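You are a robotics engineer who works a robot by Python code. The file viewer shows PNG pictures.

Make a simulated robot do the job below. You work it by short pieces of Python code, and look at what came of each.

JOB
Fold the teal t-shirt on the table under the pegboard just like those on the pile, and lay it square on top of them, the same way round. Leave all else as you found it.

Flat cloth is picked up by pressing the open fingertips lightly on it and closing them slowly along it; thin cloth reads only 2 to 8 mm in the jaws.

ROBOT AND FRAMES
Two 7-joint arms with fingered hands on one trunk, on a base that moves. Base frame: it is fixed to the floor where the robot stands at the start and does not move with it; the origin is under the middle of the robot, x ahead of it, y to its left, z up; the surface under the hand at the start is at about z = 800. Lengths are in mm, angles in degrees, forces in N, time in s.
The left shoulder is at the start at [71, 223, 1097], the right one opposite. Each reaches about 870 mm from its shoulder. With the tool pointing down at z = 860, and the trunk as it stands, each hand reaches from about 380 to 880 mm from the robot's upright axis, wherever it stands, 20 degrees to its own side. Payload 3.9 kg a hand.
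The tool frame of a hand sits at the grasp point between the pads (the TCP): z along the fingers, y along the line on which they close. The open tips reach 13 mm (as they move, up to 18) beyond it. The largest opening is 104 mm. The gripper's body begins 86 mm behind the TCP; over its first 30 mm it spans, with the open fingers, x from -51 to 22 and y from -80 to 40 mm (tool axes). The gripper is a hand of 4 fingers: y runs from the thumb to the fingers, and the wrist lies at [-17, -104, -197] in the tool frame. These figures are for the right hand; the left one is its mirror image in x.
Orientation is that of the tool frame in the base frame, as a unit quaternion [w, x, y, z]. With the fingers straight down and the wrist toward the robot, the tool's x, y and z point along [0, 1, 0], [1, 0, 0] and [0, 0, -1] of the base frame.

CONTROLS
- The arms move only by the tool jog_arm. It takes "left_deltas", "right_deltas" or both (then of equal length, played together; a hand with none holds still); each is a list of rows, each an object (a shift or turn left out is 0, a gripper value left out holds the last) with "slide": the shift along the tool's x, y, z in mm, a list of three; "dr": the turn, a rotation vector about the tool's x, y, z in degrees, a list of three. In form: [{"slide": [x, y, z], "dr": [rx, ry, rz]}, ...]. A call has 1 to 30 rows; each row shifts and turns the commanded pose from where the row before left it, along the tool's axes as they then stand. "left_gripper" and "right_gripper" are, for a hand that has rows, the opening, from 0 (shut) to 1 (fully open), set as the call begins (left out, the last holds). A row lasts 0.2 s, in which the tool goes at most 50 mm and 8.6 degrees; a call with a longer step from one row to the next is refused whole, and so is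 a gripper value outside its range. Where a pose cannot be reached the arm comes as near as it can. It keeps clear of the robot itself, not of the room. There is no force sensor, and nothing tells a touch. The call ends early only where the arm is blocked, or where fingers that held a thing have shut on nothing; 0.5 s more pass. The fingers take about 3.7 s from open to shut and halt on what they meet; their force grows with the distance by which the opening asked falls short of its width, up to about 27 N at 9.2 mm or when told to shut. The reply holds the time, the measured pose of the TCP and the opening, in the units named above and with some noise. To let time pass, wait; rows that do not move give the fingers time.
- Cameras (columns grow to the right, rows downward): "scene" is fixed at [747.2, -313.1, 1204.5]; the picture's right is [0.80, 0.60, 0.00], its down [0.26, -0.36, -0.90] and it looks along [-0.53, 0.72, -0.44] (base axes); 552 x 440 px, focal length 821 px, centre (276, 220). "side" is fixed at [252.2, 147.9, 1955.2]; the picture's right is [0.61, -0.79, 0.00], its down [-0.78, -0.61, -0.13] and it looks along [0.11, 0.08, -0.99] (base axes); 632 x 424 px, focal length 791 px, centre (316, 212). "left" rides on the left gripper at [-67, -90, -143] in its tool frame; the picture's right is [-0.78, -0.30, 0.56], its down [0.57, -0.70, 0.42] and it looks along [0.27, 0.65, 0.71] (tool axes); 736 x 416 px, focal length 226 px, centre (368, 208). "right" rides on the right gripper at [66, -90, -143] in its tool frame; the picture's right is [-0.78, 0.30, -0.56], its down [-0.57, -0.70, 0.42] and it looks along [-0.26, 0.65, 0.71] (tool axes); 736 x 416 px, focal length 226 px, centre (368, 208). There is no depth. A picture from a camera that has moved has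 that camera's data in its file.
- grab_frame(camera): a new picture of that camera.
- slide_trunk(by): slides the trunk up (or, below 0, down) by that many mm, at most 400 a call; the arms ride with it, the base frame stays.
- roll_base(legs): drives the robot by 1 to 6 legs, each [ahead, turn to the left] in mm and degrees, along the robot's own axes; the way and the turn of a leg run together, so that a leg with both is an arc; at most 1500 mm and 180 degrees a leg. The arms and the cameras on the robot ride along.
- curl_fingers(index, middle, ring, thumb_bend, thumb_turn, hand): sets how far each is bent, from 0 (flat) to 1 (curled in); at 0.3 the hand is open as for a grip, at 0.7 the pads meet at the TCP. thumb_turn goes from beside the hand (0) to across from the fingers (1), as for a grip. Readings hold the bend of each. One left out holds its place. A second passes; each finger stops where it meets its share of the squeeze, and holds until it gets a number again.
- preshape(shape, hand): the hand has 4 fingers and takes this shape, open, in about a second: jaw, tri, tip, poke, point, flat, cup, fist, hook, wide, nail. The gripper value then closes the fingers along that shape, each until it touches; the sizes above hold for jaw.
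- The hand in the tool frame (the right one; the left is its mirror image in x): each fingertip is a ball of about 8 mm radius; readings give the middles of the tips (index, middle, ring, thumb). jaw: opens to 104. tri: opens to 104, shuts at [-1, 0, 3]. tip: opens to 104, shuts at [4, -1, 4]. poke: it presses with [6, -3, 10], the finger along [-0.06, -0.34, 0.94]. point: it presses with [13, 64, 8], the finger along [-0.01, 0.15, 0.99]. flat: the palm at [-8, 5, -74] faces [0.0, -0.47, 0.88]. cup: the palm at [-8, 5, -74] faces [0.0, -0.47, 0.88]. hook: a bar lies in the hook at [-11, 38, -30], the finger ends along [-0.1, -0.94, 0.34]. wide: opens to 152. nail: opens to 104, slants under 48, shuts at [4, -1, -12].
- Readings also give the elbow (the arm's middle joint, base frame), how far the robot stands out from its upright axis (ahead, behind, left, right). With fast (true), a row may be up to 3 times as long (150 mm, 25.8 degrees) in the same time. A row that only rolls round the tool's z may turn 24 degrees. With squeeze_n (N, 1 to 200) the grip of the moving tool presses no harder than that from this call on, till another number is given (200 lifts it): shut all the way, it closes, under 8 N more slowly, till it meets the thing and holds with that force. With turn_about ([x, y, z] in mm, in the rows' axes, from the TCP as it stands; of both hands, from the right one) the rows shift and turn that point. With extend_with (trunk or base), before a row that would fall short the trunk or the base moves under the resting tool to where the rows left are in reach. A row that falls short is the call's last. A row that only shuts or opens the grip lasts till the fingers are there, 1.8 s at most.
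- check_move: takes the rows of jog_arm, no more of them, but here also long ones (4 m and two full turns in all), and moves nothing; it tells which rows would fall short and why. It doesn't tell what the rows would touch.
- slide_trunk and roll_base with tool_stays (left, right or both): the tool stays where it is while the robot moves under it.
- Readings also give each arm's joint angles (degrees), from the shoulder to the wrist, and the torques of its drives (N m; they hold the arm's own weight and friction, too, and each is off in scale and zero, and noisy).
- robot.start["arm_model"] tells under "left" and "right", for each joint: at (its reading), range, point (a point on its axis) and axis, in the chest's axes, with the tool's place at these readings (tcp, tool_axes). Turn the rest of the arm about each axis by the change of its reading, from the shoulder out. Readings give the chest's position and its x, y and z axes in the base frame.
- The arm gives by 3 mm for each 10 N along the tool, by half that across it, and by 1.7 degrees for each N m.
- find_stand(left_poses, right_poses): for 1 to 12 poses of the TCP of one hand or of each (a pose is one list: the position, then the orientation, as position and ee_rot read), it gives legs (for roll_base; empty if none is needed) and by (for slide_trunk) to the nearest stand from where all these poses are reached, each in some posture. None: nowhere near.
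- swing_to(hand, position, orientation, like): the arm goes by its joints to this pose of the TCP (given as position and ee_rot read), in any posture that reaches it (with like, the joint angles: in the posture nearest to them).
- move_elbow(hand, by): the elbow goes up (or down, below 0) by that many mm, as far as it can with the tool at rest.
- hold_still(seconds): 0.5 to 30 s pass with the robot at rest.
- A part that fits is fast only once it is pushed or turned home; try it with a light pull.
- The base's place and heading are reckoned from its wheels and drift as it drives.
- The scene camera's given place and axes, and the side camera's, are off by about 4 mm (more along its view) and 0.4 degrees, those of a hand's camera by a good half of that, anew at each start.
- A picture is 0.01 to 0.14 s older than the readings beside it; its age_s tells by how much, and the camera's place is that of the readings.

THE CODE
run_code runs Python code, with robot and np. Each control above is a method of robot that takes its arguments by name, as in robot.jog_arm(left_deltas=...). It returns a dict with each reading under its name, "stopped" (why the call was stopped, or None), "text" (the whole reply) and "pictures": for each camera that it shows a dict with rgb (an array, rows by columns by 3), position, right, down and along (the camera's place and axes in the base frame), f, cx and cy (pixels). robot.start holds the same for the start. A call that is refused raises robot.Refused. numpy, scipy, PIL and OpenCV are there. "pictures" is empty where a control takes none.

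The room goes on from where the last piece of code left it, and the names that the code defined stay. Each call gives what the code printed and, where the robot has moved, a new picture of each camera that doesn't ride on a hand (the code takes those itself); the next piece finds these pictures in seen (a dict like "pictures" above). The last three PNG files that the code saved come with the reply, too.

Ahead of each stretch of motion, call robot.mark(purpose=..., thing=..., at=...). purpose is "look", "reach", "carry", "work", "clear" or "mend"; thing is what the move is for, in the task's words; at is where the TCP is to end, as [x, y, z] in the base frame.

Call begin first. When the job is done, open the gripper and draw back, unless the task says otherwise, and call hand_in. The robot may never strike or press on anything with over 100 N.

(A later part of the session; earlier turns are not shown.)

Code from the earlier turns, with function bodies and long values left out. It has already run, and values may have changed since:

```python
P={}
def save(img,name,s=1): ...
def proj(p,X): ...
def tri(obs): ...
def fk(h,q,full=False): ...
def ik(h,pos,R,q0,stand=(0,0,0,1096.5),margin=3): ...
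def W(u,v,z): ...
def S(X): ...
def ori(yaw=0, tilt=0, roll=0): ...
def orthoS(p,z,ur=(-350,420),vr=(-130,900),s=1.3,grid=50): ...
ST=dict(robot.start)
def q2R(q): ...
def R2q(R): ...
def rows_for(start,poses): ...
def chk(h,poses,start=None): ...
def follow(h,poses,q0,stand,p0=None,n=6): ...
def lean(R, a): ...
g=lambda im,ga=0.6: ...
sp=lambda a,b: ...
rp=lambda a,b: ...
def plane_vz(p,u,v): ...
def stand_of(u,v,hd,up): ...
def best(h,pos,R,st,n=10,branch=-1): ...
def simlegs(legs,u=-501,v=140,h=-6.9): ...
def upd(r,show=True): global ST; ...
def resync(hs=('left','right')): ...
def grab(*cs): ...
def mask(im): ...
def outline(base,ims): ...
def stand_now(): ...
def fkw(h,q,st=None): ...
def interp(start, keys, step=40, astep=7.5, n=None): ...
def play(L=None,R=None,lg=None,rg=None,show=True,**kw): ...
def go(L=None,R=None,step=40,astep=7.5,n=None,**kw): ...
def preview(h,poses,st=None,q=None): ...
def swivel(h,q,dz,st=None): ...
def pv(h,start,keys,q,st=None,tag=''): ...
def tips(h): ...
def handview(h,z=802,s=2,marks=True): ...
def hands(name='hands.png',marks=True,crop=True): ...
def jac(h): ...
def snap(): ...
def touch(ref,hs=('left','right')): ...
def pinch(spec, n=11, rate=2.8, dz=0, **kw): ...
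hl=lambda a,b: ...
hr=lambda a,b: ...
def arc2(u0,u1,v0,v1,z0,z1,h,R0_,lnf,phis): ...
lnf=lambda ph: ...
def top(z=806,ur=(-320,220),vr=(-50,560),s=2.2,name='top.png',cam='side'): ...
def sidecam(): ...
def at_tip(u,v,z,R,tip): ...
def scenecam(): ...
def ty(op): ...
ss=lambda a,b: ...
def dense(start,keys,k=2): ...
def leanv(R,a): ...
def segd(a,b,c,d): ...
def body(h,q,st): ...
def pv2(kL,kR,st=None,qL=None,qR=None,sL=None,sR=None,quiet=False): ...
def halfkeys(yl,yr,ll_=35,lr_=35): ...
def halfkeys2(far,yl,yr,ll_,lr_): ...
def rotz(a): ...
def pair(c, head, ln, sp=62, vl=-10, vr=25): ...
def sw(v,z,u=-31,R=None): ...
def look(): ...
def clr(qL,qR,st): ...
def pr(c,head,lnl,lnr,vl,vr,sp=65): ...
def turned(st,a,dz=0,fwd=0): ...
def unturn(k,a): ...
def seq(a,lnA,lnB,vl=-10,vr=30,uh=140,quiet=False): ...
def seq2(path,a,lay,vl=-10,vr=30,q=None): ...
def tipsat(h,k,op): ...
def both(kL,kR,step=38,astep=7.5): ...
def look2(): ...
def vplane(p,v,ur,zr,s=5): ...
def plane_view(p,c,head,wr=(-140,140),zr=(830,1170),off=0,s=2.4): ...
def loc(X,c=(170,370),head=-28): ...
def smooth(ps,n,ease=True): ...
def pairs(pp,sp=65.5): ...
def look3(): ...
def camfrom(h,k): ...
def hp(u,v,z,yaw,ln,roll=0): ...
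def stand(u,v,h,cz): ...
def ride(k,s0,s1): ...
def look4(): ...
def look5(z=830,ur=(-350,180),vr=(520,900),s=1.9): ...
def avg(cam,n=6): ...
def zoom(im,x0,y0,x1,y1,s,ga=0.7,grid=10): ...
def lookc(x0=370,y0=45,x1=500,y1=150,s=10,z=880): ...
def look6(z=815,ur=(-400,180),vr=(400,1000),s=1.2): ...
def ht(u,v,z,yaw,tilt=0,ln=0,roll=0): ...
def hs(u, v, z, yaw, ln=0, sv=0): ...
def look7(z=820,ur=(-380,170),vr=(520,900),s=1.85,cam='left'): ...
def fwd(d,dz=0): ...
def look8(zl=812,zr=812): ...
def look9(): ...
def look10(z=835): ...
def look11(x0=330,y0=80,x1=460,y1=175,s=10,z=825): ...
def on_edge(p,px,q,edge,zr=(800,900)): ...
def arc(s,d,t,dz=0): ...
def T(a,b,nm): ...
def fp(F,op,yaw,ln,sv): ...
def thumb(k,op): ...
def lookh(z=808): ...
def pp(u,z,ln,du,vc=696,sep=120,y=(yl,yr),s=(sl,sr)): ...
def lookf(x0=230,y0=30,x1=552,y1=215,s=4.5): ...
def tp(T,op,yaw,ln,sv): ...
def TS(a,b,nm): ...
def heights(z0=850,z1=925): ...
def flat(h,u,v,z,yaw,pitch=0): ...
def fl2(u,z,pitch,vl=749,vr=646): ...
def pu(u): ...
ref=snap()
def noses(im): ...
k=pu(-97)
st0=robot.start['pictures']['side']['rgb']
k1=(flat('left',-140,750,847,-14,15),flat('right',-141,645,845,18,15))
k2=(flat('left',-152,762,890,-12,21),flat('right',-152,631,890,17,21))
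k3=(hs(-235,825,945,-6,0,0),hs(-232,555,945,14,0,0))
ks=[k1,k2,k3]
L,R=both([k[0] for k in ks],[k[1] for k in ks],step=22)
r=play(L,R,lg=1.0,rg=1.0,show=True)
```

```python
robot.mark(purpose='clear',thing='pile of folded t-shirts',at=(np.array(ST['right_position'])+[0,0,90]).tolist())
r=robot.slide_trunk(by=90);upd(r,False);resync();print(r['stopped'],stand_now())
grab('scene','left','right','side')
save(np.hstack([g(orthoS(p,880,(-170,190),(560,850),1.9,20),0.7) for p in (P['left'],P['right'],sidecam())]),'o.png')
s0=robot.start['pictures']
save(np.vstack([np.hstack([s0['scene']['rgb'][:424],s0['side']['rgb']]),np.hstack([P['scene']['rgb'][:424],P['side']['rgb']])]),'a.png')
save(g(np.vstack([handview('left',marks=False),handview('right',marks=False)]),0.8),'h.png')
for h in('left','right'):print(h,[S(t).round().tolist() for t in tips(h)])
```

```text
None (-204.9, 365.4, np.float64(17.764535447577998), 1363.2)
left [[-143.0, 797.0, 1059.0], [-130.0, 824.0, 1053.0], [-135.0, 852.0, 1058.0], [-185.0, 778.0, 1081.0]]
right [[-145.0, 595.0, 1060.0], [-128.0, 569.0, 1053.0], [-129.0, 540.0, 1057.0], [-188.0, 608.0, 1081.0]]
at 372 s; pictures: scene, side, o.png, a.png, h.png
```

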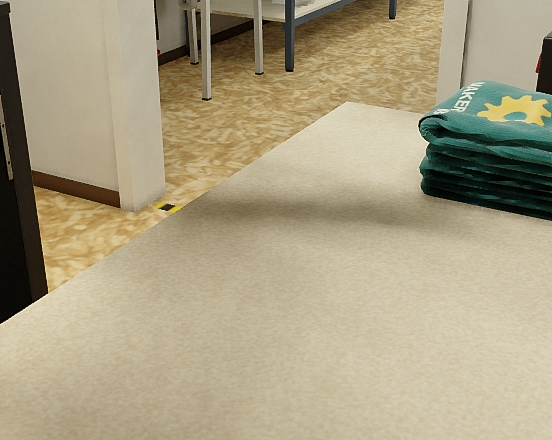

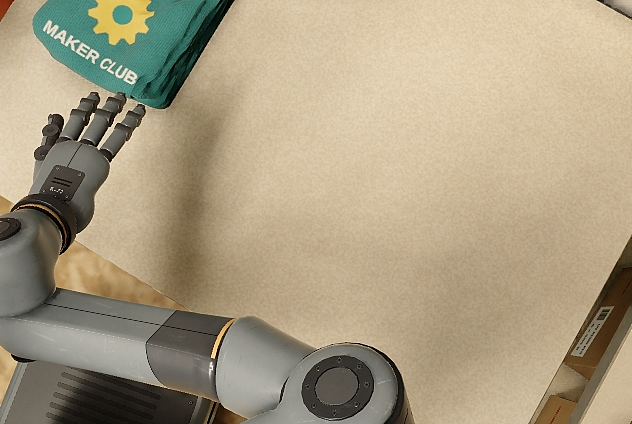

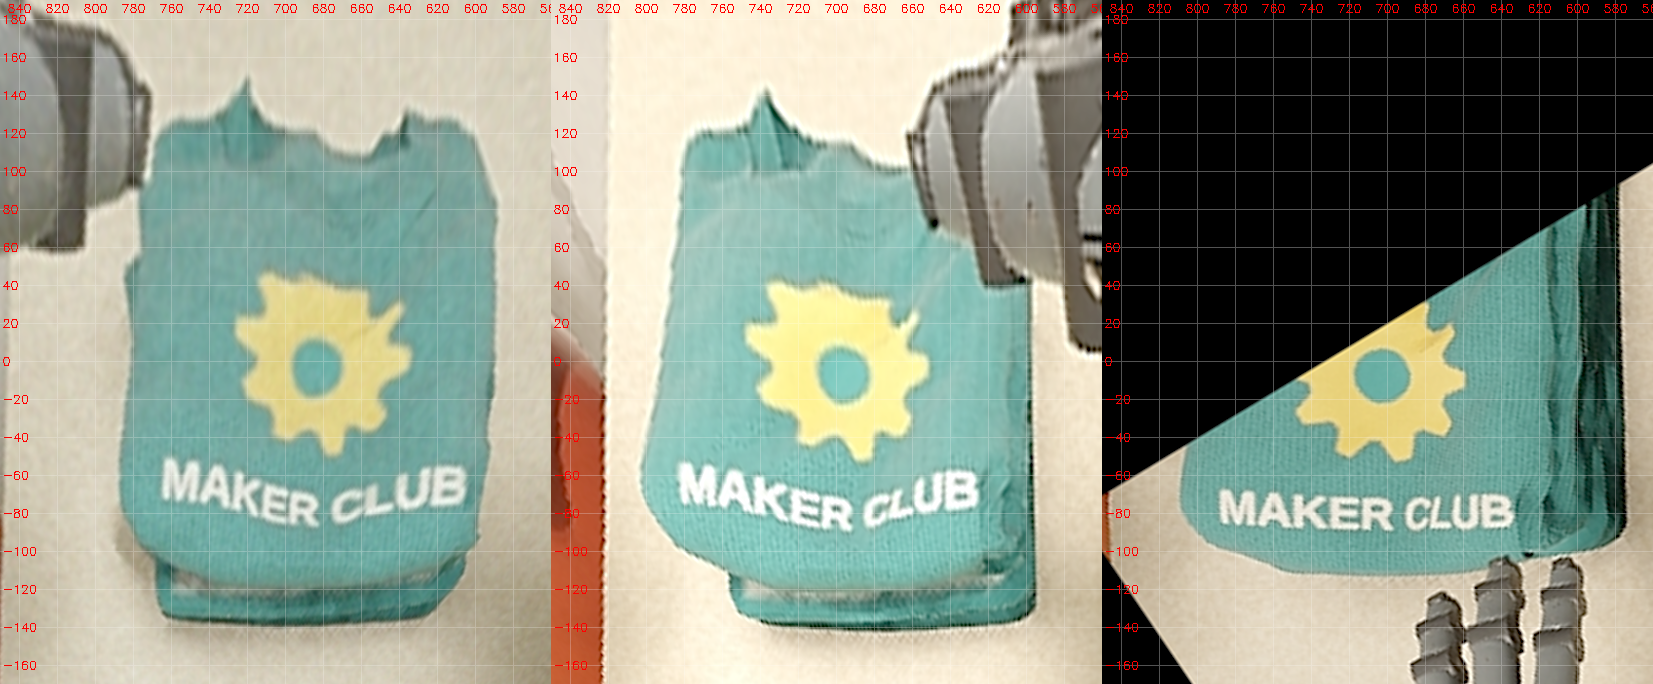

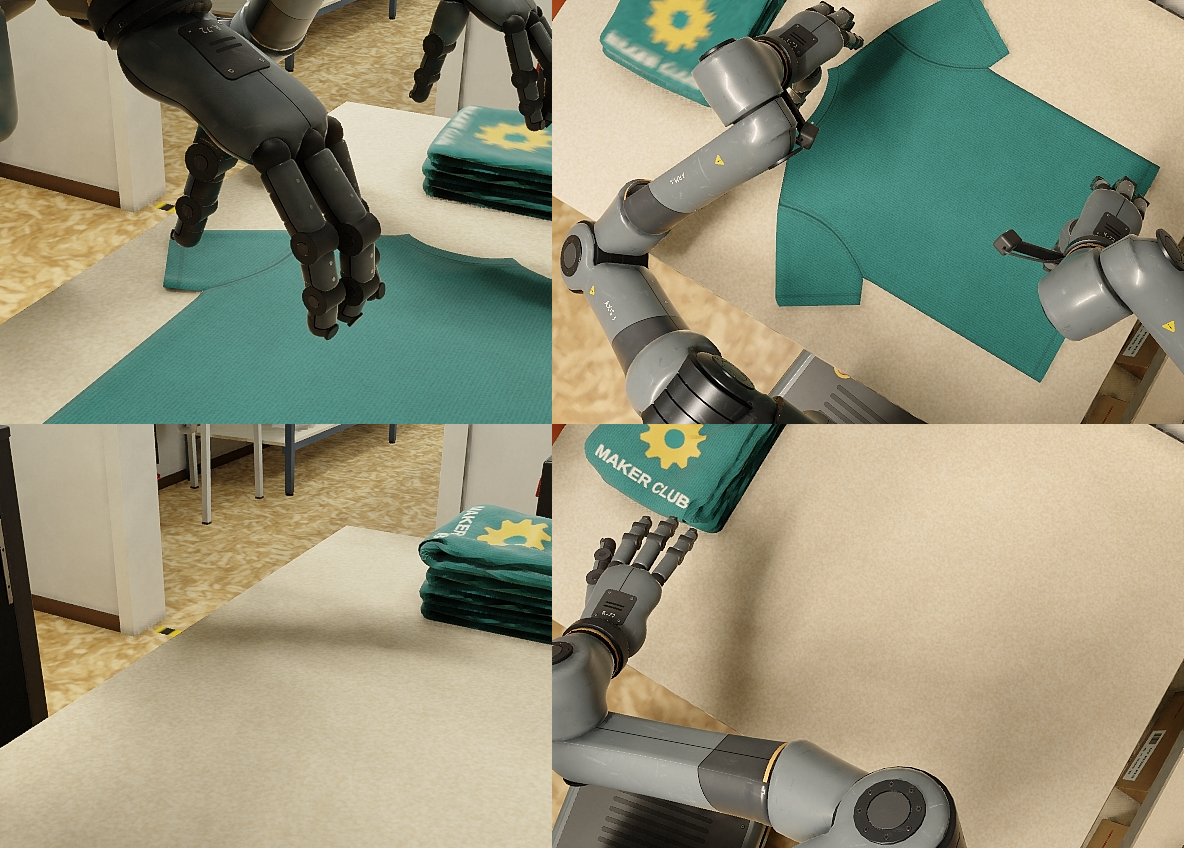

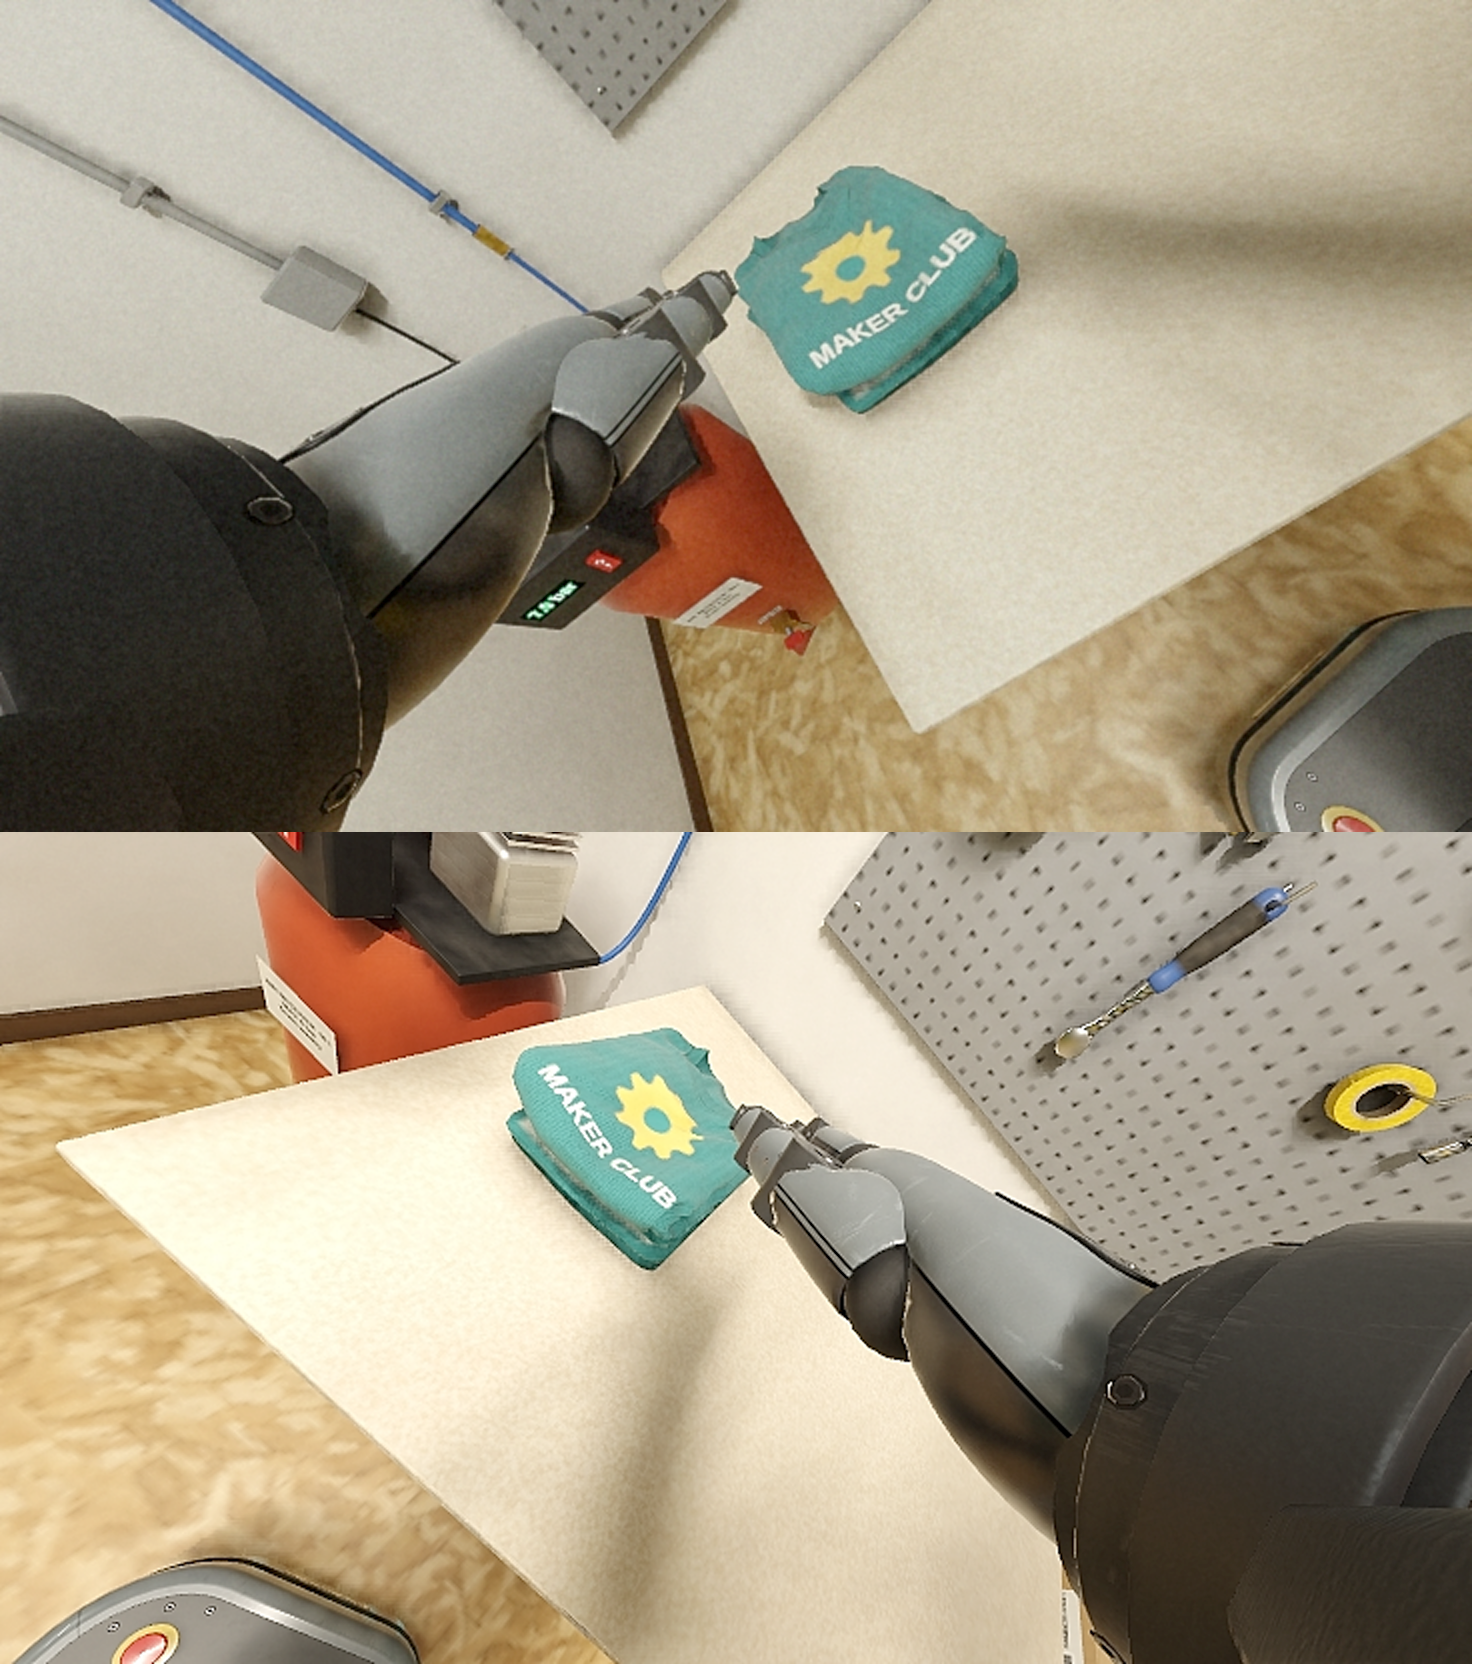

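Request:
hand_in()

```text
Handed in.
```

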